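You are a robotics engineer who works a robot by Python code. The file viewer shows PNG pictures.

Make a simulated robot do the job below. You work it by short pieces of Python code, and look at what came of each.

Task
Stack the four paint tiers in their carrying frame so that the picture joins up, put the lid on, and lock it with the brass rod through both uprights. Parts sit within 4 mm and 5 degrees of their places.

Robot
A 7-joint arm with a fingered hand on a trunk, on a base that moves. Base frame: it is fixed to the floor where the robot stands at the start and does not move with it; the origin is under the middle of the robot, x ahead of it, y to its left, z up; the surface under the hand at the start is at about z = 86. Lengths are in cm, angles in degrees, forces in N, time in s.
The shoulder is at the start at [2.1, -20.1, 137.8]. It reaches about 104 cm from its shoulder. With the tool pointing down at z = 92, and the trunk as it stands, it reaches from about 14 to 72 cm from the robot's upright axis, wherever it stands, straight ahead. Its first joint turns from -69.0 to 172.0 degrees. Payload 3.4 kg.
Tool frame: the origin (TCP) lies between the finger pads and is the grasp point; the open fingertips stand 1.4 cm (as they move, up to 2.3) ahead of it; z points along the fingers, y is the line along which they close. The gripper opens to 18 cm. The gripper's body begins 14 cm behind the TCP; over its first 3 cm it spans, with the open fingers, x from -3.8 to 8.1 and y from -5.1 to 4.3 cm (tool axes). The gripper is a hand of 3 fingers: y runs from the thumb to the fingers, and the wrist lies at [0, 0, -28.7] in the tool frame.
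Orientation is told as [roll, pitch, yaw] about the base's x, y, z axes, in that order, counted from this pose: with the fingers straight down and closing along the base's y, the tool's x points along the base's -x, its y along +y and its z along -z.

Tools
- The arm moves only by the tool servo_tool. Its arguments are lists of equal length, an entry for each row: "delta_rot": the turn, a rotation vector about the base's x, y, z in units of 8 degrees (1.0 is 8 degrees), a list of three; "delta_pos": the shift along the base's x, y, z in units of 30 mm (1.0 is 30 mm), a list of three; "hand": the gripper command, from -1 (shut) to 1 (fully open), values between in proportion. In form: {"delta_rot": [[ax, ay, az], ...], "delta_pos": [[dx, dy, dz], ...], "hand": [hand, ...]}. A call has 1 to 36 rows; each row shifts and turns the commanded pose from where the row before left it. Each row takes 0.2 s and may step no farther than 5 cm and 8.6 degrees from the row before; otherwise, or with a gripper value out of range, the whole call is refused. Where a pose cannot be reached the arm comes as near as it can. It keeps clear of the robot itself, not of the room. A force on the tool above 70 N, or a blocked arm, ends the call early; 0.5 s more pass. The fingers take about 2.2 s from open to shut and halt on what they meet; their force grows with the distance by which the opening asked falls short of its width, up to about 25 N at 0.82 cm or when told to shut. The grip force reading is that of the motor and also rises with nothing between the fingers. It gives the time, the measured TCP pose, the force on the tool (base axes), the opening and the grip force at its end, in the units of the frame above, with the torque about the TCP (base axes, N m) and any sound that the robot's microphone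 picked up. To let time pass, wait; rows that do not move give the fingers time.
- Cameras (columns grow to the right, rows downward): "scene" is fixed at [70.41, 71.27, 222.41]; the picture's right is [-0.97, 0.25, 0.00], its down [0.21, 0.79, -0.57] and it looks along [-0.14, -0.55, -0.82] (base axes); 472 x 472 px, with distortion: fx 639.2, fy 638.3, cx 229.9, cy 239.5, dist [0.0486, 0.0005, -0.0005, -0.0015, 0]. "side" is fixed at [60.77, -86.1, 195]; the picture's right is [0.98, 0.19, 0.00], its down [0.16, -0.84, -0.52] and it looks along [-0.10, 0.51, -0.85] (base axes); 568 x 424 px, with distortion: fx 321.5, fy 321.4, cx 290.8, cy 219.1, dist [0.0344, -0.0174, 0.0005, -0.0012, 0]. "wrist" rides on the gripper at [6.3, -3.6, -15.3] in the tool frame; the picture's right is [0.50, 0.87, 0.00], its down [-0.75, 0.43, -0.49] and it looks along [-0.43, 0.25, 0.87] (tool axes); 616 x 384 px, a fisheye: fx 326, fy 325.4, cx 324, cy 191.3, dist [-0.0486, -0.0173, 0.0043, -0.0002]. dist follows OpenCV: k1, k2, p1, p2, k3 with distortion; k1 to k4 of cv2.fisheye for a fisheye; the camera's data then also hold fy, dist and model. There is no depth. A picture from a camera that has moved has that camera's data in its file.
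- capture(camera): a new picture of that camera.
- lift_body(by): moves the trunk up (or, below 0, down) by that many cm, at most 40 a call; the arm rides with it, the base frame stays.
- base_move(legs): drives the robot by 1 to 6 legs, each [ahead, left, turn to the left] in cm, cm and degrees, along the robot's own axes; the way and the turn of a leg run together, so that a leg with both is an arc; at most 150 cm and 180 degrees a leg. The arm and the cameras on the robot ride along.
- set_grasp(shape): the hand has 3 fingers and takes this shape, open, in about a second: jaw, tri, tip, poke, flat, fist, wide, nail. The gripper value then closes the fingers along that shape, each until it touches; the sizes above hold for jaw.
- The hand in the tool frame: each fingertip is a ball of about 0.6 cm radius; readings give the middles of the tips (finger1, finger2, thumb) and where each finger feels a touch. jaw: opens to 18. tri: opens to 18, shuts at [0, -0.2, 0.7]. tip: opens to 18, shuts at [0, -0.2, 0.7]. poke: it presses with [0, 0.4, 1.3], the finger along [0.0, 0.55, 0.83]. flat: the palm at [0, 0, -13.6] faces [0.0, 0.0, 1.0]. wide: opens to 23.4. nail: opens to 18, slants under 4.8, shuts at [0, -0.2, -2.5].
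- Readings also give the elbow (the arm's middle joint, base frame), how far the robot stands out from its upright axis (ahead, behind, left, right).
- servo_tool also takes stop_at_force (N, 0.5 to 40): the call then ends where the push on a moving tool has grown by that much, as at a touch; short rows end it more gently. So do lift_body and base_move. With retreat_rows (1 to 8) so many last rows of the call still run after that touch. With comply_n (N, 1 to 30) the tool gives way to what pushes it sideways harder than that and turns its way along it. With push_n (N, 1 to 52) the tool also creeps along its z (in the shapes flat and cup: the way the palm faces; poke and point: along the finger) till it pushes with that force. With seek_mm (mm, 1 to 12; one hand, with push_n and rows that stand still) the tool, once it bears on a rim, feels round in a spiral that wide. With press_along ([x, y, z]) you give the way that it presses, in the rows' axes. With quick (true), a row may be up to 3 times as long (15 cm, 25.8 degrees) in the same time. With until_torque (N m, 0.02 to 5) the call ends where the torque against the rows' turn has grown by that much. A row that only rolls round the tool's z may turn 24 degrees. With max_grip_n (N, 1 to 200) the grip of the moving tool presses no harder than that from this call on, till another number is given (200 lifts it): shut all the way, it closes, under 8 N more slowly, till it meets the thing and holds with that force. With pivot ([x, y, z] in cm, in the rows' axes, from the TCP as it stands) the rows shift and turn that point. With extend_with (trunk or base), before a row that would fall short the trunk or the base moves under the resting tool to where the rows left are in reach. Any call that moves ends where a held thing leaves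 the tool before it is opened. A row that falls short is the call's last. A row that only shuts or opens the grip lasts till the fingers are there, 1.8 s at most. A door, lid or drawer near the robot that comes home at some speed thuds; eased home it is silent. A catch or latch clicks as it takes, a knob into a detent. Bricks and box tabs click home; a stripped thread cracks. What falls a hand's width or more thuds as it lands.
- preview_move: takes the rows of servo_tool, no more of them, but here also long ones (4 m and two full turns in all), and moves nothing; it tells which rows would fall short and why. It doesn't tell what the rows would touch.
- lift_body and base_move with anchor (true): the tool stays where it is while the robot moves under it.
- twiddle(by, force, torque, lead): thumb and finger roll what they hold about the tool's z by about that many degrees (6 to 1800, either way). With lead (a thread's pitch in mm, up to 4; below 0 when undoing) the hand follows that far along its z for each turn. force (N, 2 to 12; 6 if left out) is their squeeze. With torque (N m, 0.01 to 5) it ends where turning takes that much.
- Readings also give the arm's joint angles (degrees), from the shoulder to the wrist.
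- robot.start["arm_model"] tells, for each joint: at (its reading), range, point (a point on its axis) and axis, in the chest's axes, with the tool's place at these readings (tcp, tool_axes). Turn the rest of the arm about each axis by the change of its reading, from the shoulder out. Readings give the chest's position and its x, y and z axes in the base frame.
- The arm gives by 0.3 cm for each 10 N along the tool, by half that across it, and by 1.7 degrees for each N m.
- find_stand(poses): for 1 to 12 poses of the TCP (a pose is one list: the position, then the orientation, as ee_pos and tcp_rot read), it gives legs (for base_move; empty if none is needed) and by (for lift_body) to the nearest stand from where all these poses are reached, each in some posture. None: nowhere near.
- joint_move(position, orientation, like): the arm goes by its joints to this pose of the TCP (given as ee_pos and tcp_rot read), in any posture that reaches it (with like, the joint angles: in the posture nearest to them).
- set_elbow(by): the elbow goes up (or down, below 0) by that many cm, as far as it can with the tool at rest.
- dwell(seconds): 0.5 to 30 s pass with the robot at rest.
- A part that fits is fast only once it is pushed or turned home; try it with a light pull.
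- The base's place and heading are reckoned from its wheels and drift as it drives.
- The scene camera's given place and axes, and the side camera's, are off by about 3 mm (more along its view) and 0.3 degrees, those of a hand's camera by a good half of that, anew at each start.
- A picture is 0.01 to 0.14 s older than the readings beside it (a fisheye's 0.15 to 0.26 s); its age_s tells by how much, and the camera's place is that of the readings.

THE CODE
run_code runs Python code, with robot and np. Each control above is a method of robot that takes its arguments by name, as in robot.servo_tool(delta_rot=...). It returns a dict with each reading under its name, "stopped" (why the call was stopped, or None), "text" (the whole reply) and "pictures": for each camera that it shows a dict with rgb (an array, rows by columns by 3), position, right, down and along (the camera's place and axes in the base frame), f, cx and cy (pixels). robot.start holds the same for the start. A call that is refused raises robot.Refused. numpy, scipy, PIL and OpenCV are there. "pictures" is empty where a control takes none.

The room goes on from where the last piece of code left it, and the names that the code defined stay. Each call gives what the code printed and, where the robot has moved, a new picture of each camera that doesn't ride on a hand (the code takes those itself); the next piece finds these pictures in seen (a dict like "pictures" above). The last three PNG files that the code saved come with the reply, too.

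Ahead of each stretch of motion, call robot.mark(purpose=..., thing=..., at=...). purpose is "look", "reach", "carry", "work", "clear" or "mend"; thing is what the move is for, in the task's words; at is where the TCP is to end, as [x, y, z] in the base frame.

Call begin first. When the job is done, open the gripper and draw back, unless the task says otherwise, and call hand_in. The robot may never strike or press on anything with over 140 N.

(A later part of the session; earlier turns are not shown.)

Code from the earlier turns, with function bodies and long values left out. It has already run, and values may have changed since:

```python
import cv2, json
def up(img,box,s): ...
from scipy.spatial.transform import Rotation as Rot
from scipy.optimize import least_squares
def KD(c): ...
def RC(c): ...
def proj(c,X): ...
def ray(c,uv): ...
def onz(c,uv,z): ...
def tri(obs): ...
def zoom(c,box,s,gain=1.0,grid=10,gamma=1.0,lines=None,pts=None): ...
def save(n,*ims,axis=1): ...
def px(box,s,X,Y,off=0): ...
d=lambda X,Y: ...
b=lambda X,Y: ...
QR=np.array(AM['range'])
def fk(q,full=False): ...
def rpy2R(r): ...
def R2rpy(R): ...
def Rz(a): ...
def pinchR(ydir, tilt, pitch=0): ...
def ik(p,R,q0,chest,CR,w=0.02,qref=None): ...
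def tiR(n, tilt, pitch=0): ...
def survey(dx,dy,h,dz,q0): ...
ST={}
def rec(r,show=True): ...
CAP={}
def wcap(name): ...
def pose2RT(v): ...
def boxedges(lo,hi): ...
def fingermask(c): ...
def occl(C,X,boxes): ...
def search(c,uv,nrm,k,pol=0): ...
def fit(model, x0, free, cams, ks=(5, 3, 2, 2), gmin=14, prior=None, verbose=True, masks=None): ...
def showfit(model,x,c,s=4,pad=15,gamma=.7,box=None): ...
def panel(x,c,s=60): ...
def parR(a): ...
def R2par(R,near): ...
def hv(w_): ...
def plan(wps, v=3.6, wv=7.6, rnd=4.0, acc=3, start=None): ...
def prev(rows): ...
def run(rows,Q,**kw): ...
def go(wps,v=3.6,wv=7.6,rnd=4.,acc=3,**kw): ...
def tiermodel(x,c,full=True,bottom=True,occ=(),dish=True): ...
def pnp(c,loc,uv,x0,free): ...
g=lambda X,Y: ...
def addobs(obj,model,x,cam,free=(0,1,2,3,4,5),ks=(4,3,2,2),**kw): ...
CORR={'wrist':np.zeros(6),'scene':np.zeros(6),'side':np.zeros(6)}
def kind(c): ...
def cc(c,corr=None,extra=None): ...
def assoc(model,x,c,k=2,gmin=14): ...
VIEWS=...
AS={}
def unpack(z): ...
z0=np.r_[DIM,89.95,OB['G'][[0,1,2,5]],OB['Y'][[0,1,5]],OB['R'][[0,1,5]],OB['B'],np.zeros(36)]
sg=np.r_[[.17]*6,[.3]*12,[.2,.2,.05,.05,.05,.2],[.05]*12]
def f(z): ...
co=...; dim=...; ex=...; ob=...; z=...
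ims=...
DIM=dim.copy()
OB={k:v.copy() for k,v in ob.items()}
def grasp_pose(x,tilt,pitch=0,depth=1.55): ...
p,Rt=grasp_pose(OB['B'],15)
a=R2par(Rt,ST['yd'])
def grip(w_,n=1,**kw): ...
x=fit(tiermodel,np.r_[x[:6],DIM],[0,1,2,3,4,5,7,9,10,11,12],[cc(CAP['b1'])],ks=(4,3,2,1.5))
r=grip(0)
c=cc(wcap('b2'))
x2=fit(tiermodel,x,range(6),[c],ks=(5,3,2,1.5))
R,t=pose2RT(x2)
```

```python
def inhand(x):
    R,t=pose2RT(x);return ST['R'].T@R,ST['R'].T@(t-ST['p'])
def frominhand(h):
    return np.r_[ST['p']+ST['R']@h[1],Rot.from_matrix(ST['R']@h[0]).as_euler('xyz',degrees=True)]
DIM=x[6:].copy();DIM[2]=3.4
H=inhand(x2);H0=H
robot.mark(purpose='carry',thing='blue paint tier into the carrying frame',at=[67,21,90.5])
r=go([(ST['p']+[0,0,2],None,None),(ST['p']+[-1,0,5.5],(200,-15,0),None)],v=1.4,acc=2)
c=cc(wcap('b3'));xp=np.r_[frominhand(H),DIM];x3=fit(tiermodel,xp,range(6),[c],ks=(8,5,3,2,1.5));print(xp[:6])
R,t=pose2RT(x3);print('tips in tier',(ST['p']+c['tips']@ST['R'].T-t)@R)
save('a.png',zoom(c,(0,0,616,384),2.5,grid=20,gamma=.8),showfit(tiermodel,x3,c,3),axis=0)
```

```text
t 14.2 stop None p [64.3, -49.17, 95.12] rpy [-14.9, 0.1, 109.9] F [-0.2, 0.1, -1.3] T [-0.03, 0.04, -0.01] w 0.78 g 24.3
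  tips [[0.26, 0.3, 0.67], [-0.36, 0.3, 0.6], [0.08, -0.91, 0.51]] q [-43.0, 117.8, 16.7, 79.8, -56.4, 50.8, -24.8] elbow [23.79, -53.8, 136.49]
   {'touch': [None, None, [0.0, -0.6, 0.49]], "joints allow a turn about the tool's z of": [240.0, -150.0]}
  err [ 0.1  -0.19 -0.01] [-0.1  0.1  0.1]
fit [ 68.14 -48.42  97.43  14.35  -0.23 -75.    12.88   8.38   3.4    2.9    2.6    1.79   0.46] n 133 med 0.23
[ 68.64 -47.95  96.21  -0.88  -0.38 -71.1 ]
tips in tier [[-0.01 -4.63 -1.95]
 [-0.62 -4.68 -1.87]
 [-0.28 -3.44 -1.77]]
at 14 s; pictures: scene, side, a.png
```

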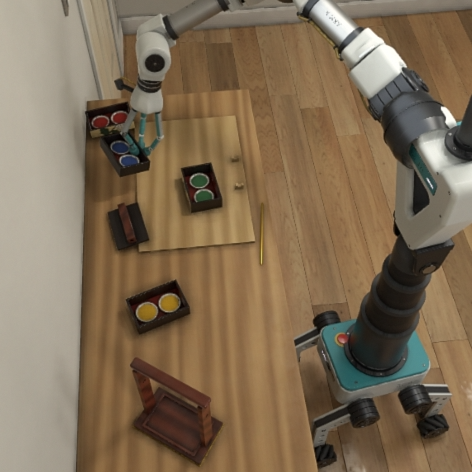

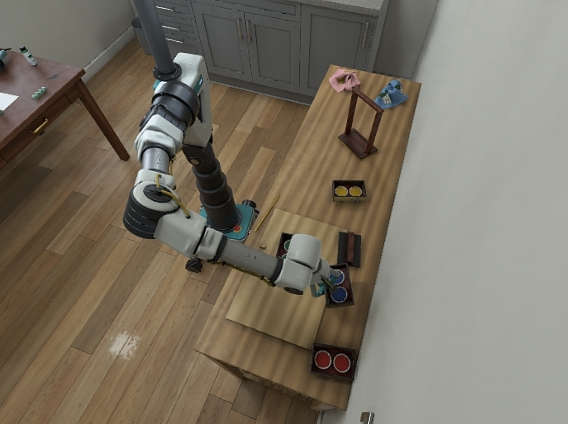

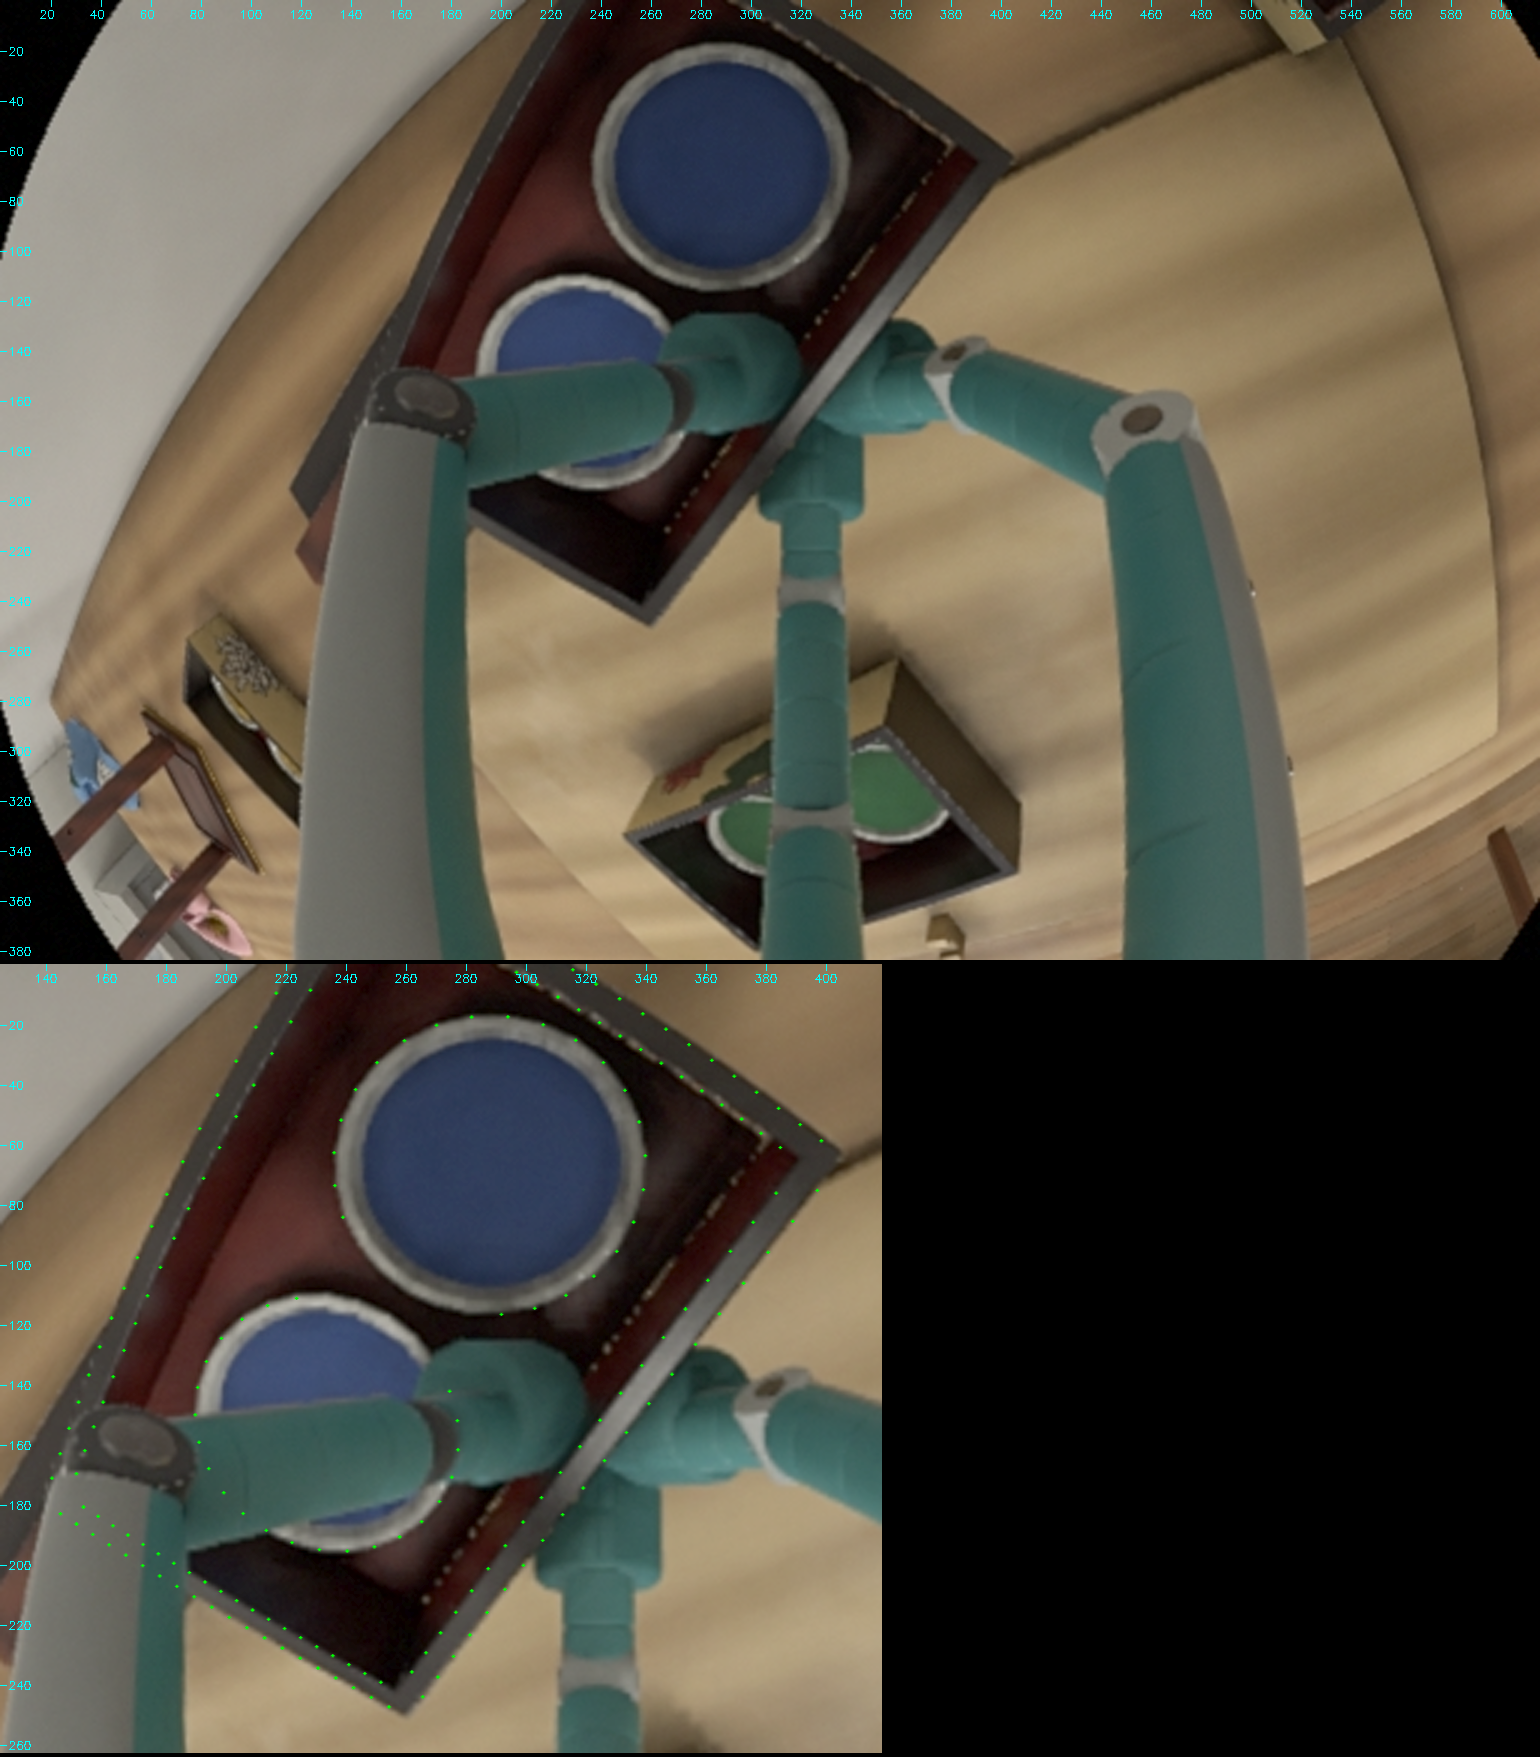

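```python
def heldfit(name,x0,ks=(8,5,3,2,1.5),show=True,**kw):
    c=cc(wcap(name));x=fit(tiermodel,np.r_[x0[:6],DIM],range(6),[c],ks=ks,**kw)
    R,t=pose2RT(x);print('tips in tier',((ST['p']+c['tips']@ST['R'].T-t)@R).round(2).tolist())
    if show: save('a.png',showfit(tiermodel,x,c,2.6,box=(0,0,616,384)))
    return x
r=grip(0,n=4,max_grip_n=13)
x4=heldfit('b4',x3)
```

```text
t 15.4 stop None p [64.28, -49.17, 95.12] rpy [-14.8, 0.1, 109.9] F [-0.3, -0.5, -2.4] T [-0.03, 0.09, 0.0] w 0.67 g 13.4
  tips [[0.26, 0.3, 0.67], [-0.36, 0.3, 0.6], [0.03, -0.97, 0.56]] q [-43.0, 117.8, 16.7, 79.8, -56.4, 50.8, -24.8] elbow [23.79, -53.8, 136.49]
   {'mean force': [0.05, 0.06, -1.38], 'touch': [None, None, [0.02, -0.71, 0.61]], "joints allow a turn about the tool's z of": [240.0, -150.0]}
fit [ 68.35 -48.3   97.09   9.55  -0.13 -74.26  12.88   8.38   3.4    2.9    2.6    1.79   0.46] n 133 med 0.22
tips in tier [[-0.0, -4.65, -1.95], [-0.62, -4.7, -1.87], [-0.32, -3.41, -1.72]]
at 15 s; pictures: scene, side, a.png
```

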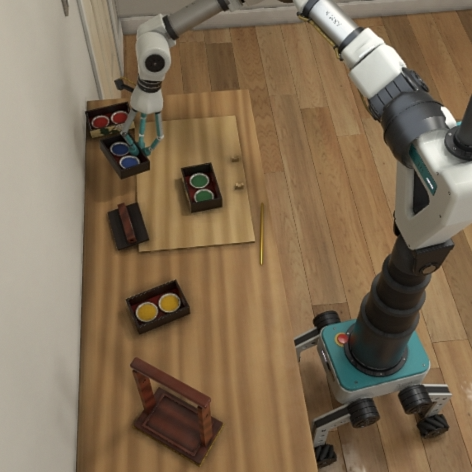

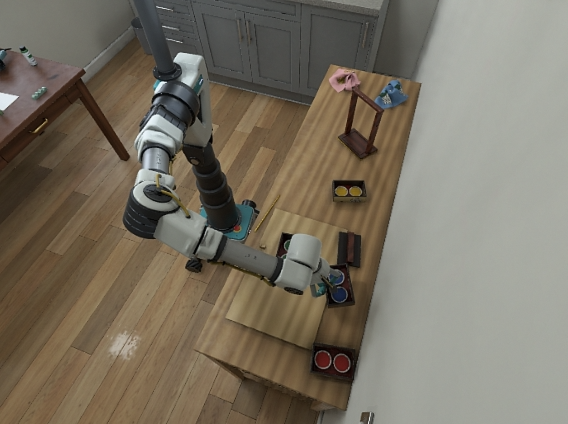

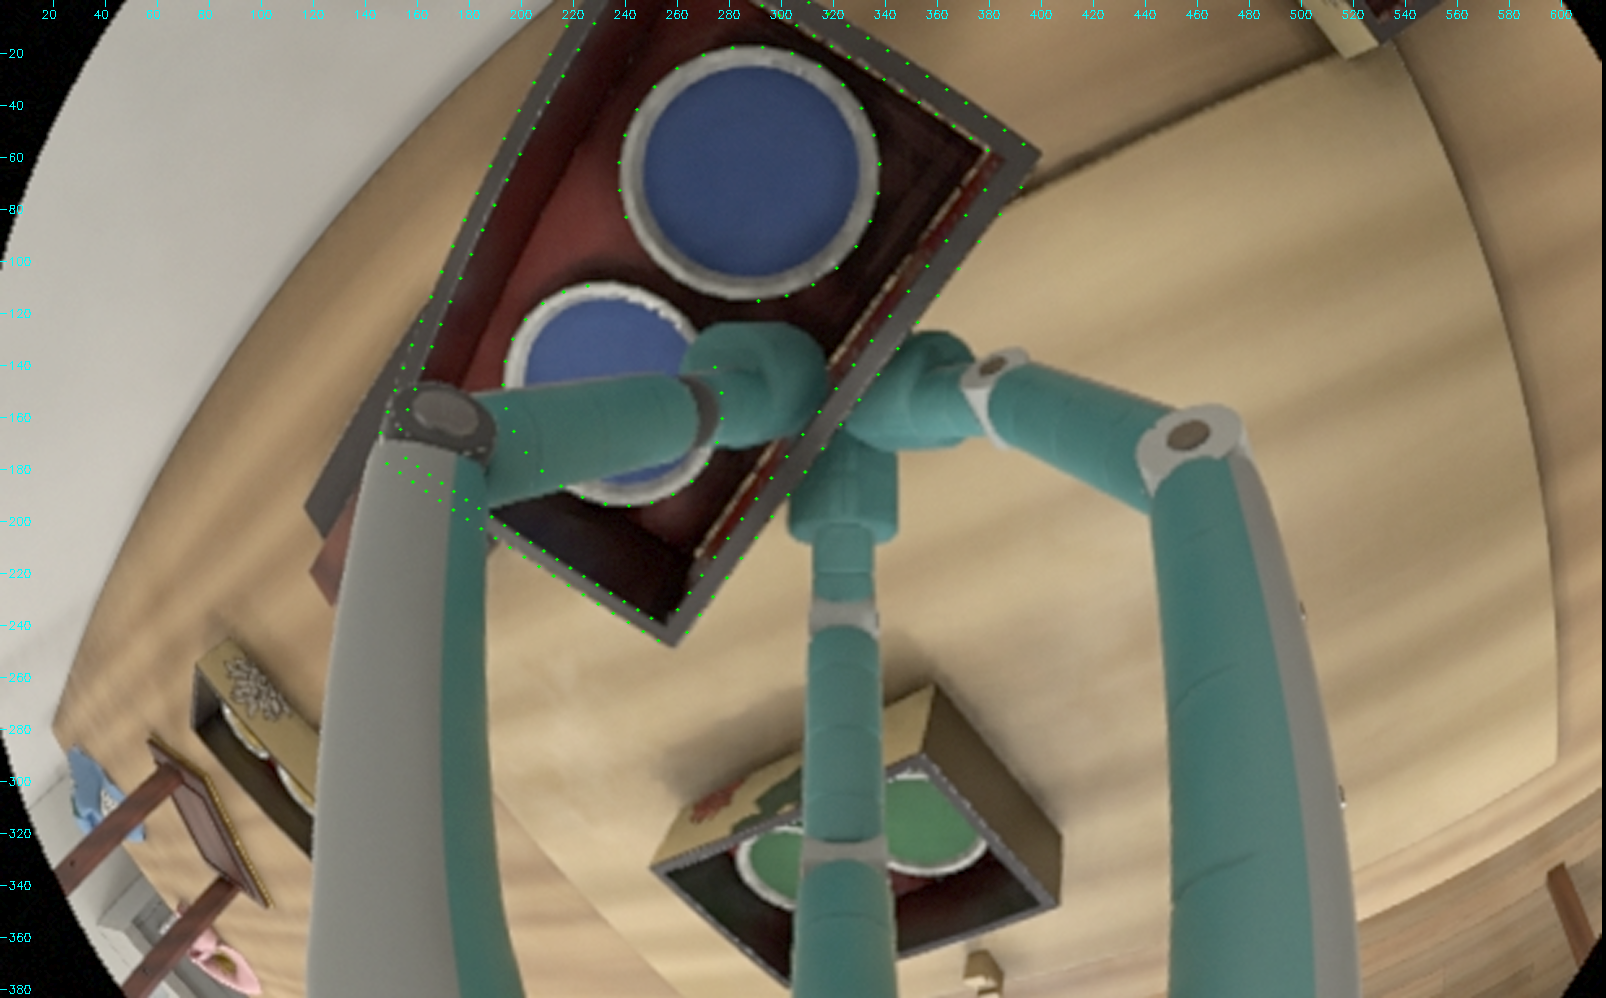

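```python
FC=np.array([69.8,23.95]);FY=-44.5
def fr(a,u,z): # frame coords: a along the long axis, u across (+ away from the robot)
    return np.r_[FC+Rz(FY)[:2,:2]@np.array([a,u]),z]
rows,Q=plan([((60,-42,99),(204,-15,0),None),((53,-8,99),(222,-15,0),None),(fr(0,-19,95.5),(229,-14,0),None)],rnd=10,v=3.4,acc=4);prev(rows);print(Q[::3])
```

```text
23 rows: would fall short: row 18, 19, 20, 21, 22, 23 (row 18: joint 1, 2 at its end (1 is at the shoulder); short by 2.0 cm and 1.0 degrees; another posture of the arm reaches the last pose; with extend_with the robot looks for a place from which the rows are in reach)
fingertips at the last pose, as now bent (base frame): [[56.6, 10.2, 94.9], [56.1, 10.6, 94.9], [57.2, 11.3, 95.2]]
[[ 64.28 -49.17  95.12 199.9  -14.8    0.1   -1.  ]
 [ 62.45 -46.1   96.78 201.65 -14.89   0.06  -1.  ]
 [ 59.28 -37.82  98.8  206.2  -14.99   0.01  -1.  ]
 [ 57.16 -28.21  99.   211.3  -15.     0.    -1.  ]
 [ 55.18 -18.56  99.   216.41 -15.     0.    -1.  ]
 [ 53.96  -8.82  98.62 221.27 -14.89   0.    -1.  ]
 [ 54.69   0.89  97.31 225.38 -14.52   0.    -1.  ]
 [ 56.12   8.5   95.86 228.28 -14.1    0.    -1.  ]]
at 15 s; pictures: scene, side
```

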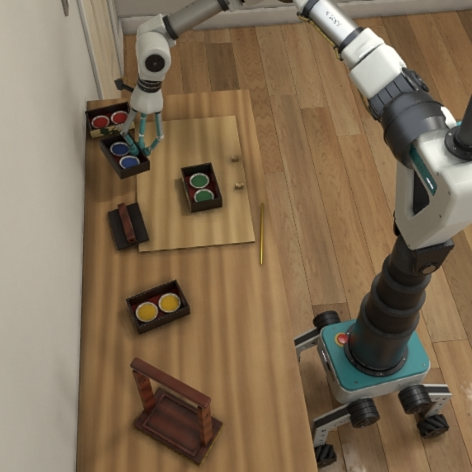

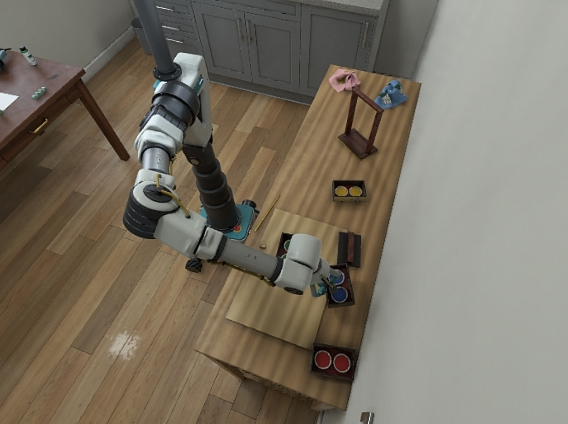

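```python
def chest():
    r=ST['r'];return np.array(r['chest position']),np.array(r['chest axes']).T
def jac(q):
    t,R,pts,axs=fk(q,True);return np.r_[np.cross(axs,t-pts).T,axs.T*30],t,R
def sim(Q,q,Wt=np.ones(7),sub=6):
    ch,CR=chest();q=np.array(q,float);out=[q.copy()]
    t,R=fk(q);off=CR.T@(Q[0,:3]-ch)-t
    for i in range(1,len(Q)):
        for s in np.linspace(0,1,sub+1)[1:]:
            a=Q[i-1]+(Q[i]-Q[i-1])*s;pl=CR.T@(a[:3]-ch)-off;Rl=CR.T@parR(a[3:6])
            for k in range(2):
                J,t,R=jac(q);e=np.r_[pl-t,30*Rot.from_matrix(Rl@R.T).as_rotvec()];Jw=J*Wt
                q=np.clip(q+np.degrees(Wt*(Jw.T@np.linalg.solve(Jw@Jw.T+.5*np.eye(6),e))),QR[:,0],QR[:,1])
        out.append(q.copy())
    return np.array(out)
Qa=np.linspace([32.57,-44.96,108.69,90,0,0,1],[64,-49.9,96.4,200,-15,0,1],19)
print(sim(Qa,[34.2,128.8,-38.3,122.5,-62.2,74.3,95.5])[::3].round())
for via in [[(50,-50,99),(48,-15,99)],[(44,-55,99),(44,-15,99)],[(40,-50,99),(42,-15,99)],[(38,-62,98),(42,-20,98)],[(46,-45,95),(46,-15,95)],[(50,-40,110),(50,-10,108)]]:
    rows,Q=plan([(via[0],(204,-15,0),None),(via[1],(222,-15,0),None),(fr(0,-19,95.5),(229,-14,0),None)],rnd=8,v=4.2,acc=2);print(via);prev(rows);print(sim(Q,ST['q'])[::5].round().astype(int))
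```

```text
[[ 34. 129. -38. 122. -62.  74.  96.]
 [ 25. 120. -29. 117. -69.  76.  83.]
 [ 15. 112. -17. 112. -75.  77.  68.]
 [  0. 108.  -4. 106. -80.  75.  50.]
 [-15. 109.   7.  99. -78.  68.  29.]
 [-30. 111.  15.  90. -72.  60.   4.]
 [-45. 114.  24.  78. -61.  56. -24.]]
[(50, -50, 99), (48, -15, 99)]
20 rows: would fall short: row 17, 18, 19, 20 (row 17: joint 1, 2 at its end (1 is at the shoulder); short by 4.0 cm and 1.0 degrees; another posture of the arm reaches the last pose; with extend_with the robot looks for a place from which the rows are in reach)
fingertips at the last pose, as now bent (base frame): [[56.6, 10.2, 94.9], [56.1, 10.7, 94.9], [57.2, 11.3, 95.2]]
[[-43 118  17  80 -56  51 -25]
 [ 13 105 -23 106 -74  61 -18]
 [-26 120  17 124 -76  50   6]
 [-48 147  41 117 -73  41  24]
 [-66 147  67  98 -83  58  29]]
[(44, -55, 99), (44, -15, 99)]
23 rows: would fall short: row 20, 21, 22, 23 (row 20: joint 1, 2 at its end (1 is at the shoulder); short by 4.2 cm and 1.0 degrees; another posture of the arm reaches the last pose; with extend_with the robot looks for a place from which the rows are in reach)
fingertips at the last pose, as now bent (base frame): [[56.6, 10.2, 94.9], [56.0, 10.7, 94.9], [57.2, 11.4, 95.3]]
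[[-43 118  17  80 -56  51 -25]
 [ 20 109 -37  99 -66  57 -30]
 [ 13 113 -25 124 -74  53  -9]
 [-31 137  23 131 -76  39  20]
 [-66 147  64 108 -84  57  31]]
[(40, -50, 99), (42, -15, 99)]
23 rows: would fall short: row 20, 21, 22, 23 (row 20: joint 1, 2 at its end (1 is at the shoulder); short by 4.4 cm and 1.0 degrees; another posture of the arm reaches the last pose; with extend_with the robot looks for a place from which the rows are in reach)
fingertips at the last pose, as now bent (base frame): [[56.5, 10.2, 94.9], [56.0, 10.7, 94.9], [57.1, 11.4, 95.2]]
[[-43 118  17  80 -56  51 -25]
 [ 19 110 -36 105 -68  55 -23]
 [ 17 118 -31 130 -74  48  -8]
 [-30 139  23 134 -77  37  24]
 [-66 147  65 109 -84  58  32]]
[(38, -62, 98), (42, -20, 98)]
26 rows: every row is in reach
fingertips at the last pose, as now bent (base frame): [[56.6, 10.2, 94.9], [56.1, 10.7, 94.9], [57.2, 11.4, 95.2]]
[[-43 118  17  80 -56  51 -25]
 [ 19 108 -38  93 -64  57 -34]
 [ 30 123 -57 116 -60  46 -40]
 [ -2 121 -12 133 -76  43  -1]
 [-40 147  31 125 -73  34  25]
 [-66 147  67 100 -83  58  29]]
[(46, -45, 95), (46, -15, 95)]
20 rows: would fall short: row 16, 17, 18, 19, 20 (row 16: joint 1, 2 at its end (1 is at the shoulder); short by 0.5 cm and 0.0 degrees; another posture of the arm reaches the last pose; with extend_with the robot looks for a place from which the rows are in reach)
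fingertips at the last pose, as now bent (base frame): [[56.6, 10.2, 94.9], [56.1, 10.7, 94.9], [57.2, 11.4, 95.2]]
[[-43 118  17  80 -56  51 -25]
 [  9 107 -26 110 -75  53 -14]
 [-29 119  15 128 -84  46  13]
 [-52 147  43 118 -79  42  30]
 [-66 147  67  98 -83  58  29]]
[(50, -40, 110), (50, -10, 108)]
20 rows: would fall short: row 17, 18, 19, 20 (row 17: joint 1, 2 at its end (1 is at the shoulder); short by 4.2 cm and 1.0 degrees; another posture of the arm reaches the last pose; with extend_with the robot looks for a place from which the rows are in reach)
fingertips at the last pose, as now bent (base frame): [[56.6, 10.2, 94.9], [56.0, 10.7, 94.9], [57.2, 11.4, 95.2]]
[[-43 118  17  80 -56  51 -25]
 [ -5 110   3 103 -69  67 -10]
 [-16 127  19 120 -61  56   4]
 [-42 147  43 114 -62  45  18]
 [-66 147  67  98 -83  58  29]]
at 15 s; pictures: scene, side
```

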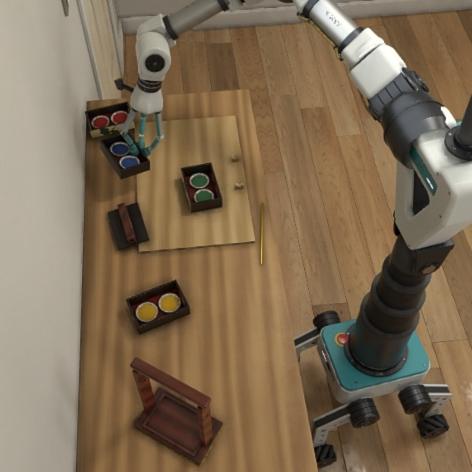

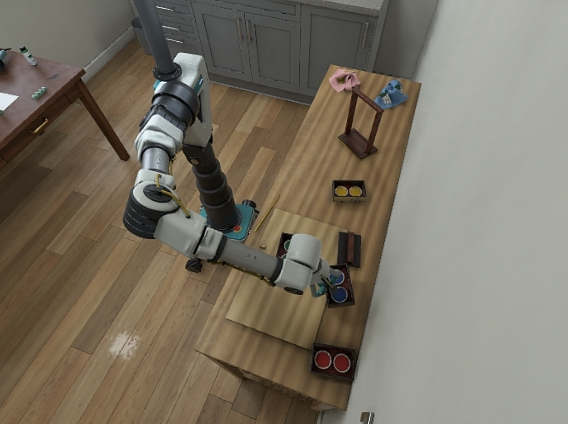

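```python
def selfmotion(q,sign=-1,n=200,step=2.):
    ch,CR=chest();q=np.array(q,float);t0,R0=fk(q);out=[];d0=None
    for i in range(n):
        J,t,R=jac(q);d=np.linalg.svd(J)[2][-1]
        el=(ch+CR@fk(q,True)[2][3])
        if d0 is None:
            e2=(ch+CR@fk(q+d*.5,True)[2][3]);d*=sign*np.sign(e2[2]-el[2])
        elif d@d0<0: d=-d
        d0=d;out.append(np.r_[q,el]);q=q+d*step
        for k in range(3):
            J,t,R=jac(q);q=q+np.degrees(np.linalg.pinv(J)@np.r_[t0-t,30*Rot.from_matrix(R0@R.T).as_rotvec()])
        if (q<QR[:,0]-2).any() or (q>QR[:,1]+2).any(): break
    return np.array(out)
print(selfmotion(ST['q'])[::6].round().astype(int))
for p in [(60,-45,99),(56,-45,99),(52,-45,99),(56,-35,99),(50,-35,99),(48,-50,99)]:
    rows,Q=plan([(p,(204,-15,0),None)]);q=sim(Q,ST['q'])[-1];m=selfmotion(q);print(p);print(m[::10].round().astype(int))
```

```text
[[-43 118  17  80 -56  51 -25  24 -54 137]
 [-47 115  25  79 -62  54 -22  24 -54 135]
 [-51 112  33  79 -67  58 -21  23 -55 133]
 [-57 110  42  78 -72  61 -19  23 -56 131]
 [-63 108  52  78 -75  64 -19  23 -56 130]]
(60, -45, 99)
[[-29 114  12  91 -63  55 -20  20 -55 138]
 [-36 108  26  91 -71  62 -17  19 -56 134]
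 [-46 104  41  90 -77  67 -15  19 -57 131]
 [-58 102  56  90 -80  71 -14  19 -57 129]]
(56, -45, 99)
[[-17 108   5  98 -70  59 -16  16 -56 136]
 [-24 102  19  98 -77  66 -14  15 -58 132]
 [-35  98  34  97 -81  71 -13  15 -58 129]
 [-48  96  48  97 -83  73 -13  15 -58 128]
 [-62  95  63  97 -85  75 -12  15 -58 127]]
(52, -45, 99)
[[   3  104  -11  104  -75   63  -14   12  -58  134]
 [  14   95  -14  104  -83   72  -12   11  -58  128]
 [  29   92  -27  104  -85   75  -11   11  -59  127]
 [  44   91  -41  104  -86   76  -11   11  -59  126]
 [  58   91  -55  104  -86   77  -11   11  -59  126]
 [  72   91  -69  104  -86   77  -11   11  -59  126]
 [  86   91  -83  104  -87   77  -11   11  -59  126]
 [ 101   91  -97  104  -87   77  -11   11  -59  125]
 [ 115   91 -111  104  -87   78  -11   11  -59  125]
 [ 129   91 -125  104  -87   78  -11   11  -59  125]
 [ 144   91 -139  104  -87   78  -11   11  -59  125]]
(56, -35, 99)
[[-25 120  10 108 -68  49  -2  21 -53 142]
 [-31 112  22 107 -76  58   2  20 -55 137]
 [-41 107  37 107 -81  64   3  20 -56 133]
 [-53 104  52 107 -84  69   4  19 -57 131]
 [-65 102  67 107 -87  73   4  19 -57 129]]
(50, -35, 99)
[[-10 113   0 117 -76  53   3  15 -55 140]
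 [-14 103  10 117 -83  64   6  14 -57 134]
 [-24  98  25 117 -86  70   6  14 -58 130]
 [-37  95  39 117 -88  73   7  14 -58 128]
 [-51  94  54 117 -89  75   7  14 -58 127]
 [-64  94  68 117 -89  76   7  14 -58 127]]
(48, -50, 99)
[[  21  111  -37  104  -67   57  -26    7  -57  138]
 [  35  105  -43  104  -74   64  -22    6  -58  133]
 [  50  102  -54  104  -78   69  -21    6  -58  130]
 [  65  100  -66  103  -81   73  -20    6  -58  128]
 [  81   99  -79  103  -83   76  -20    6  -59  127]
 [  96   99  -91  103  -85   78  -20    6  -59  125]
 [ 111   99 -104  103  -87   81  -20    6  -59  124]
 [ 126  100 -117  103  -89   83  -19    6  -58  122]
 [ 141  102 -129  103  -92   87  -19    7  -58  120]
 [ 156  105 -139  103  -95   93  -20    7  -58  117]
 [ 170  112 -146  104 -102  101  -21    9  -56  113]]
at 15 s; pictures: none, as the robot has not moved
```

```python
rows,Q=plan([((60,-48.5,98),(201,-15,0),None),((48,-46,99),(204,-15,0),None)],v=2.8,rnd=4);q=sim(Q,ST['q'])[-1];m=selfmotion(q);print(m[::8].round().astype(int))
k=np.argmin(abs(m[:,0]-75));rows2,Q2=plan([((52,-8,99),(222,-15,0),None),(fr(0,-19,95.5),(229,-14,0),None),(fr(0,-4.3,91),(229,-14,0),None)],rnd=8,start=(Q[-1,:3],parR(Q[-1,3:6])));print(sim(Q2,m[k,:7])[::3].round().astype(int))
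r=run(rows,Q,max_grip_n=8)
x5=heldfit('b5',frominhand(inhand(x4)) if False else np.r_[ST['p']+ST['R']@(CAP['b4']['tR'].T@(x4[:3]-CAP['b4']['tp'])),3,0,x4[5]+4],ks=(10,6,3,2,1.5))
print(selfmotion(ST['q'])[::8].round().astype(int))
```

```text
[[  19  110  -32  109  -71   57  -18    8  -57  137]
 [  30  105  -37  109  -76   63  -15    7  -58  134]
 [  41  101  -45  109  -80   68  -14    7  -58  131]
 [  54   99  -55  109  -82   71  -14    7  -58  129]
 [  66   98  -65  109  -83   73  -13    7  -59  128]
 [  77   98  -75  109  -85   75  -13    7  -59  127]
 [  89   97  -86  109  -86   77  -13    7  -59  126]
 [ 101   97  -96  109  -87   79  -13    7  -59  125]
 [ 113   98 -107  109  -88   80  -13    7  -59  124]
 [ 125   98 -117  109  -89   82  -13    7  -59  123]
 [ 137   99 -127  109  -91   85  -13    7  -58  121]
 [ 149  101 -137  109  -93   88  -13    8  -58  120]
 [ 161  105 -145  109  -96   92  -13    8  -58  117]]
[[  75   98  -73  109  -84   75  -13]
 [  75   94  -72  113  -87   76   -7]
 [  76   82  -70  119  -91   80    6]
 [  79   67  -71  121  -95   84   17]
 [  81   50  -73  118  -99   87   25]
 [  82   34  -76  109 -102   88   28]
 [  82   19  -78   94 -105   86   25]
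 [  81    6  -79   72 -107   82   16]
 [  81   -2  -79   58 -108   79    9]]
t 18.7 stop None p [48.15, -45.87, 99.19] rpy [-14.9, 0.2, 113.9] F [-0.1, -0.4, -1.0] T [-0.02, 0.07, -0.01] w 0.68 g 7.7
  tips [[0.44, 0.37, 0.63], [-0.36, 0.3, 0.6], [0.0, -1.23, 0.68]] q [17.0, 109.7, -30.0, 109.0, -71.6, 57.0, -16.7] elbow [8.17, -56.96, 137.54]
   {'touch': [None, None, [0.05, -0.82, 0.68]], "joints allow a turn about the tool's z of": [250.0, -150.0]}
  err [0.15 0.13 0.19] [-0.1  0.1  0.2]
fit [ 52.43 -44.63 100.36   0.72   1.54 -68.11  12.88   8.38   3.4    2.9    2.6    1.79   0.46] n 126 med 0.21
tips in tier [[0.06, -4.64, -1.81], [-0.75, -4.61, -1.79], [-0.45, -3.09, -1.48]]
[[  17  110  -30  109  -72   57  -17    8  -57  137]
 [  28  104  -35  109  -77   64  -14    8  -58  134]
 [  40  101  -43  109  -80   68  -13    7  -58  131]
 [  52   99  -53  108  -82   71  -13    7  -59  129]
 [  64   98  -63  108  -84   73  -13    7  -59  128]
 [  76   97  -74  108  -85   75  -12    7  -59  127]
 [  87   97  -84  108  -86   77  -12    7  -59  126]
 [  99   97  -95  108  -87   78  -12    7  -59  125]
 [ 111   97 -105  108  -88   80  -12    7  -59  124]
 [ 123   97 -116  108  -89   81  -12    7  -59  123]
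 [ 135   98 -126  108  -91   84  -12    8  -59  122]
 [ 147  100 -136  108  -92   86  -12    8  -58  120]
 [ 159  103 -145  108  -95   91  -13    8  -58  118]]
at 19 s; pictures: scene, side, a.png
```

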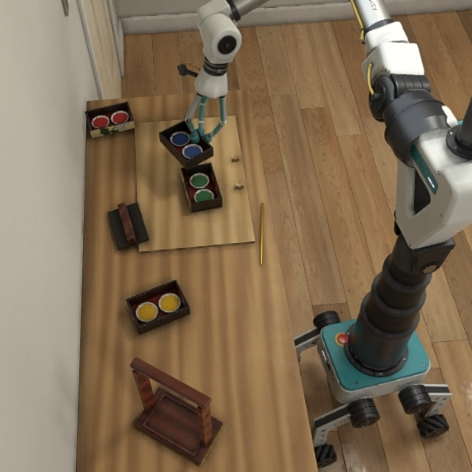

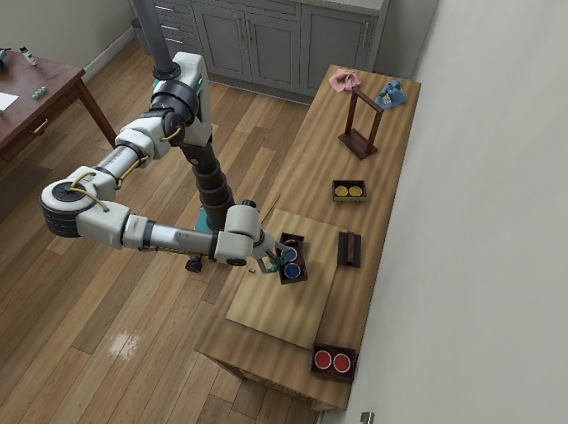

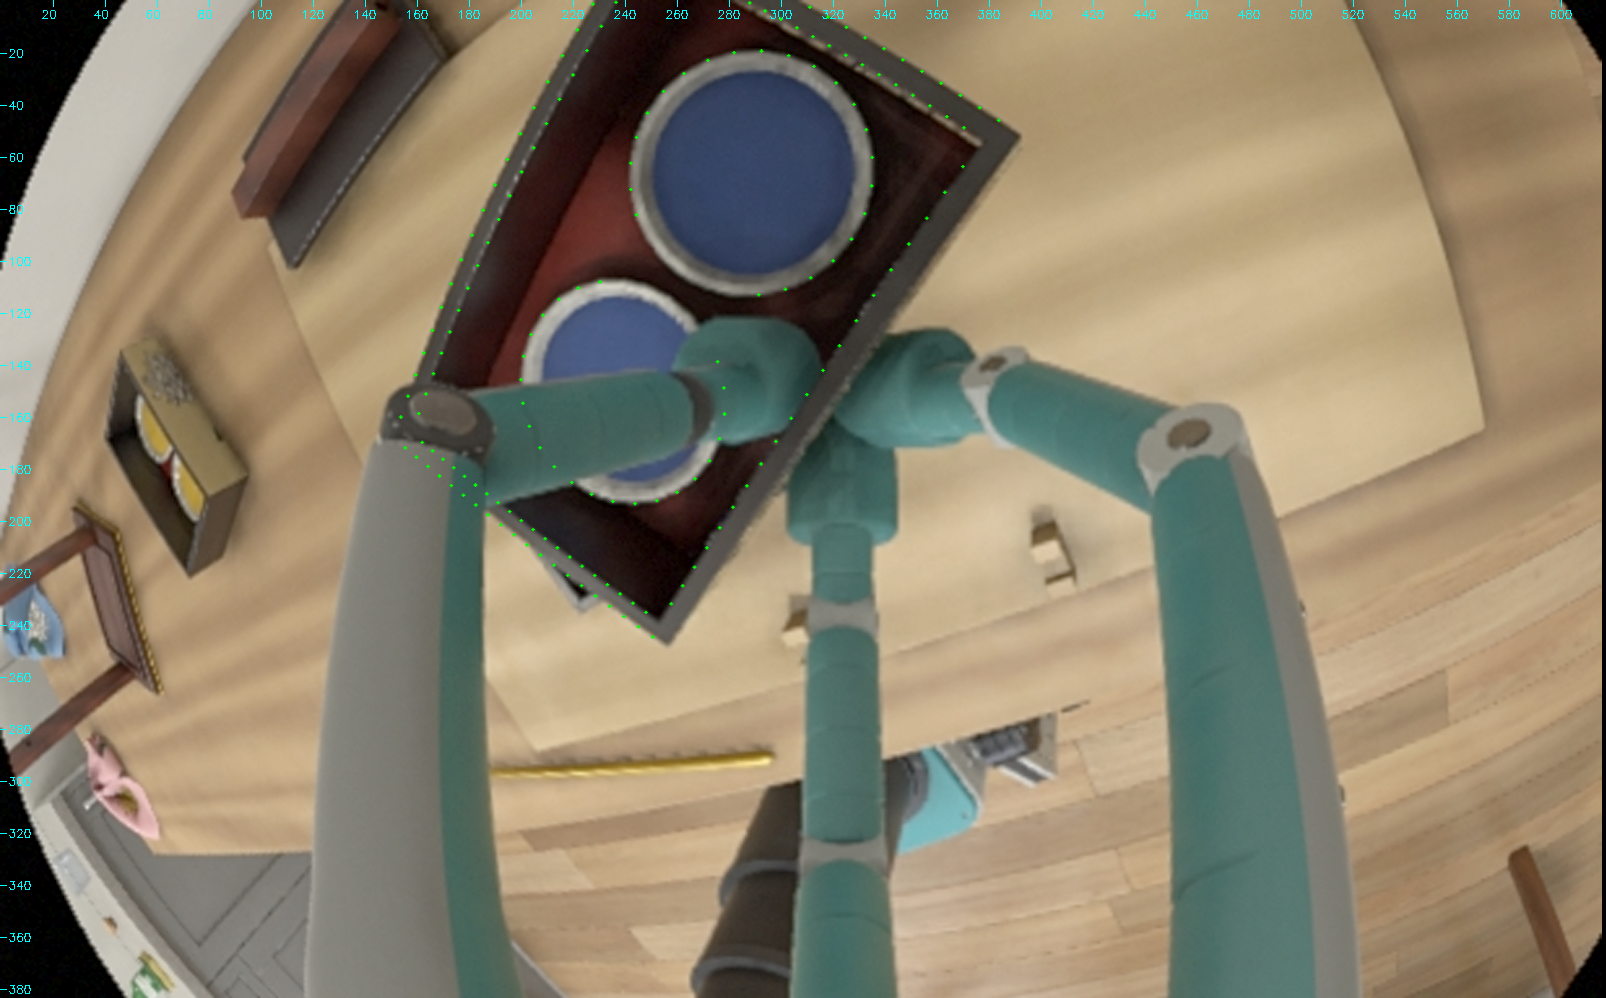

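```python
H=inhand(x5)
r=rec(robot.set_elbow(by=-10.5))
rows,Q=plan([((51,-8,99),(222,-15,0),None),(fr(0,-19,95.5),(227.5,-15,0),None)],rnd=12,v=3.2,acc=4);prev(rows);print(sim(Q,ST['q'])[::3].round().astype(int))
```

```text
t 20.8 stop None p [48.16, -45.92, 99.17] rpy [-14.9, 0.1, 113.9] F [-0.1, 0.8, -1.8] T [-0.04, 0.03, 0.01] w 0.67 g 7.9
  tips [[0.44, 0.37, 0.63], [-0.47, 0.28, 0.64], [0.0, -1.23, 0.68]] q [69.8, 97.2, -68.5, 108.4, -84.7, 74.5, -12.6] elbow [6.98, -58.7, 127.44]
   {'touch': [None, None, [-0.02, -0.82, 0.59]]}
22 rows: every row is in reach
fingertips at the last pose, as now bent (base frame): [[56.5, 10.1, 94.7], [55.8, 10.7, 94.8], [57.2, 11.4, 95.1]]
[[  70   97  -68  108  -85   74  -13]
 [  70   95  -68  112  -86   75   -8]
 [  71   85  -66  118  -91   79    3]
 [  74   72  -66  122  -95   84   14]
 [  76   57  -68  121  -99   88   23]
 [  78   41  -71  115 -103   90   28]
 [  79   27  -74  104 -106   89   28]
 [  79   19  -75   96 -108   88   27]]
at 21 s; pictures: scene, side
```

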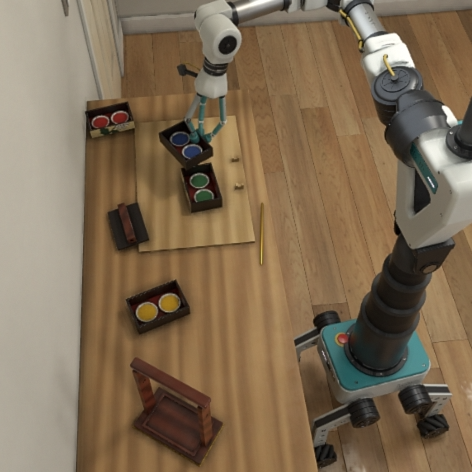

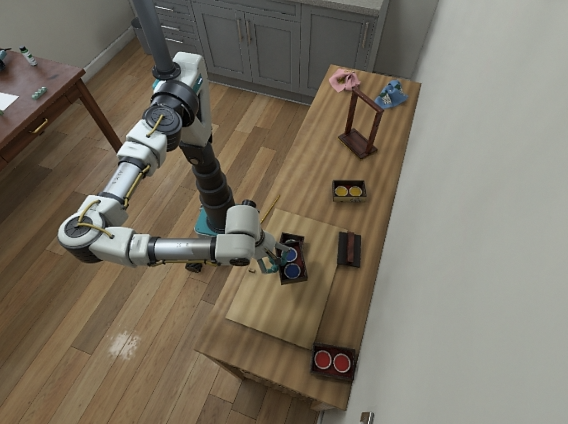

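```python
r=run(rows,Q)
x6=heldfit('b6',frominhand(H),ks=(10,6,3,2,1.5));H=inhand(x6)
save('b.png',zoom(cc(CAP['b6']),(0,0,330,384),4,grid=20,gamma=.7))
```

```text
t 26.4 stop None p [56.3, 10.56, 95.41] rpy [-15.3, -0.1, 137.5] F [0.2, 0.1, -1.5] T [-0.05, 0.05, 0.04] w 0.67 g 8.2
  tips [[0.27, 0.35, 0.8], [-0.47, 0.28, 0.64], [0.0, -1.23, 0.68]] q [80.3, 19.4, -77.9, 96.4, -107.1, 85.8, 27.4] elbow [45.29, -29.83, 119.02]
   {'touch': [None, None, [0.04, -0.8, 0.6]], "joints allow a turn about the tool's z of": [160.0, -200.0]}
  err [-0.18  0.16 -0.09] [ 0.  -0.3 -0.1]
fit [ 59.79  13.24  96.52   0.48   2.83 -44.85  12.88   8.38   3.4    2.9    2.6    1.79   0.46] n 101 med 0.21
tips in tier [[-0.21, -4.5, -1.95], [-0.96, -4.5, -1.81], [-0.57, -3.01, -1.44]]
at 26 s; pictures: scene, side, a.png, b.png
```

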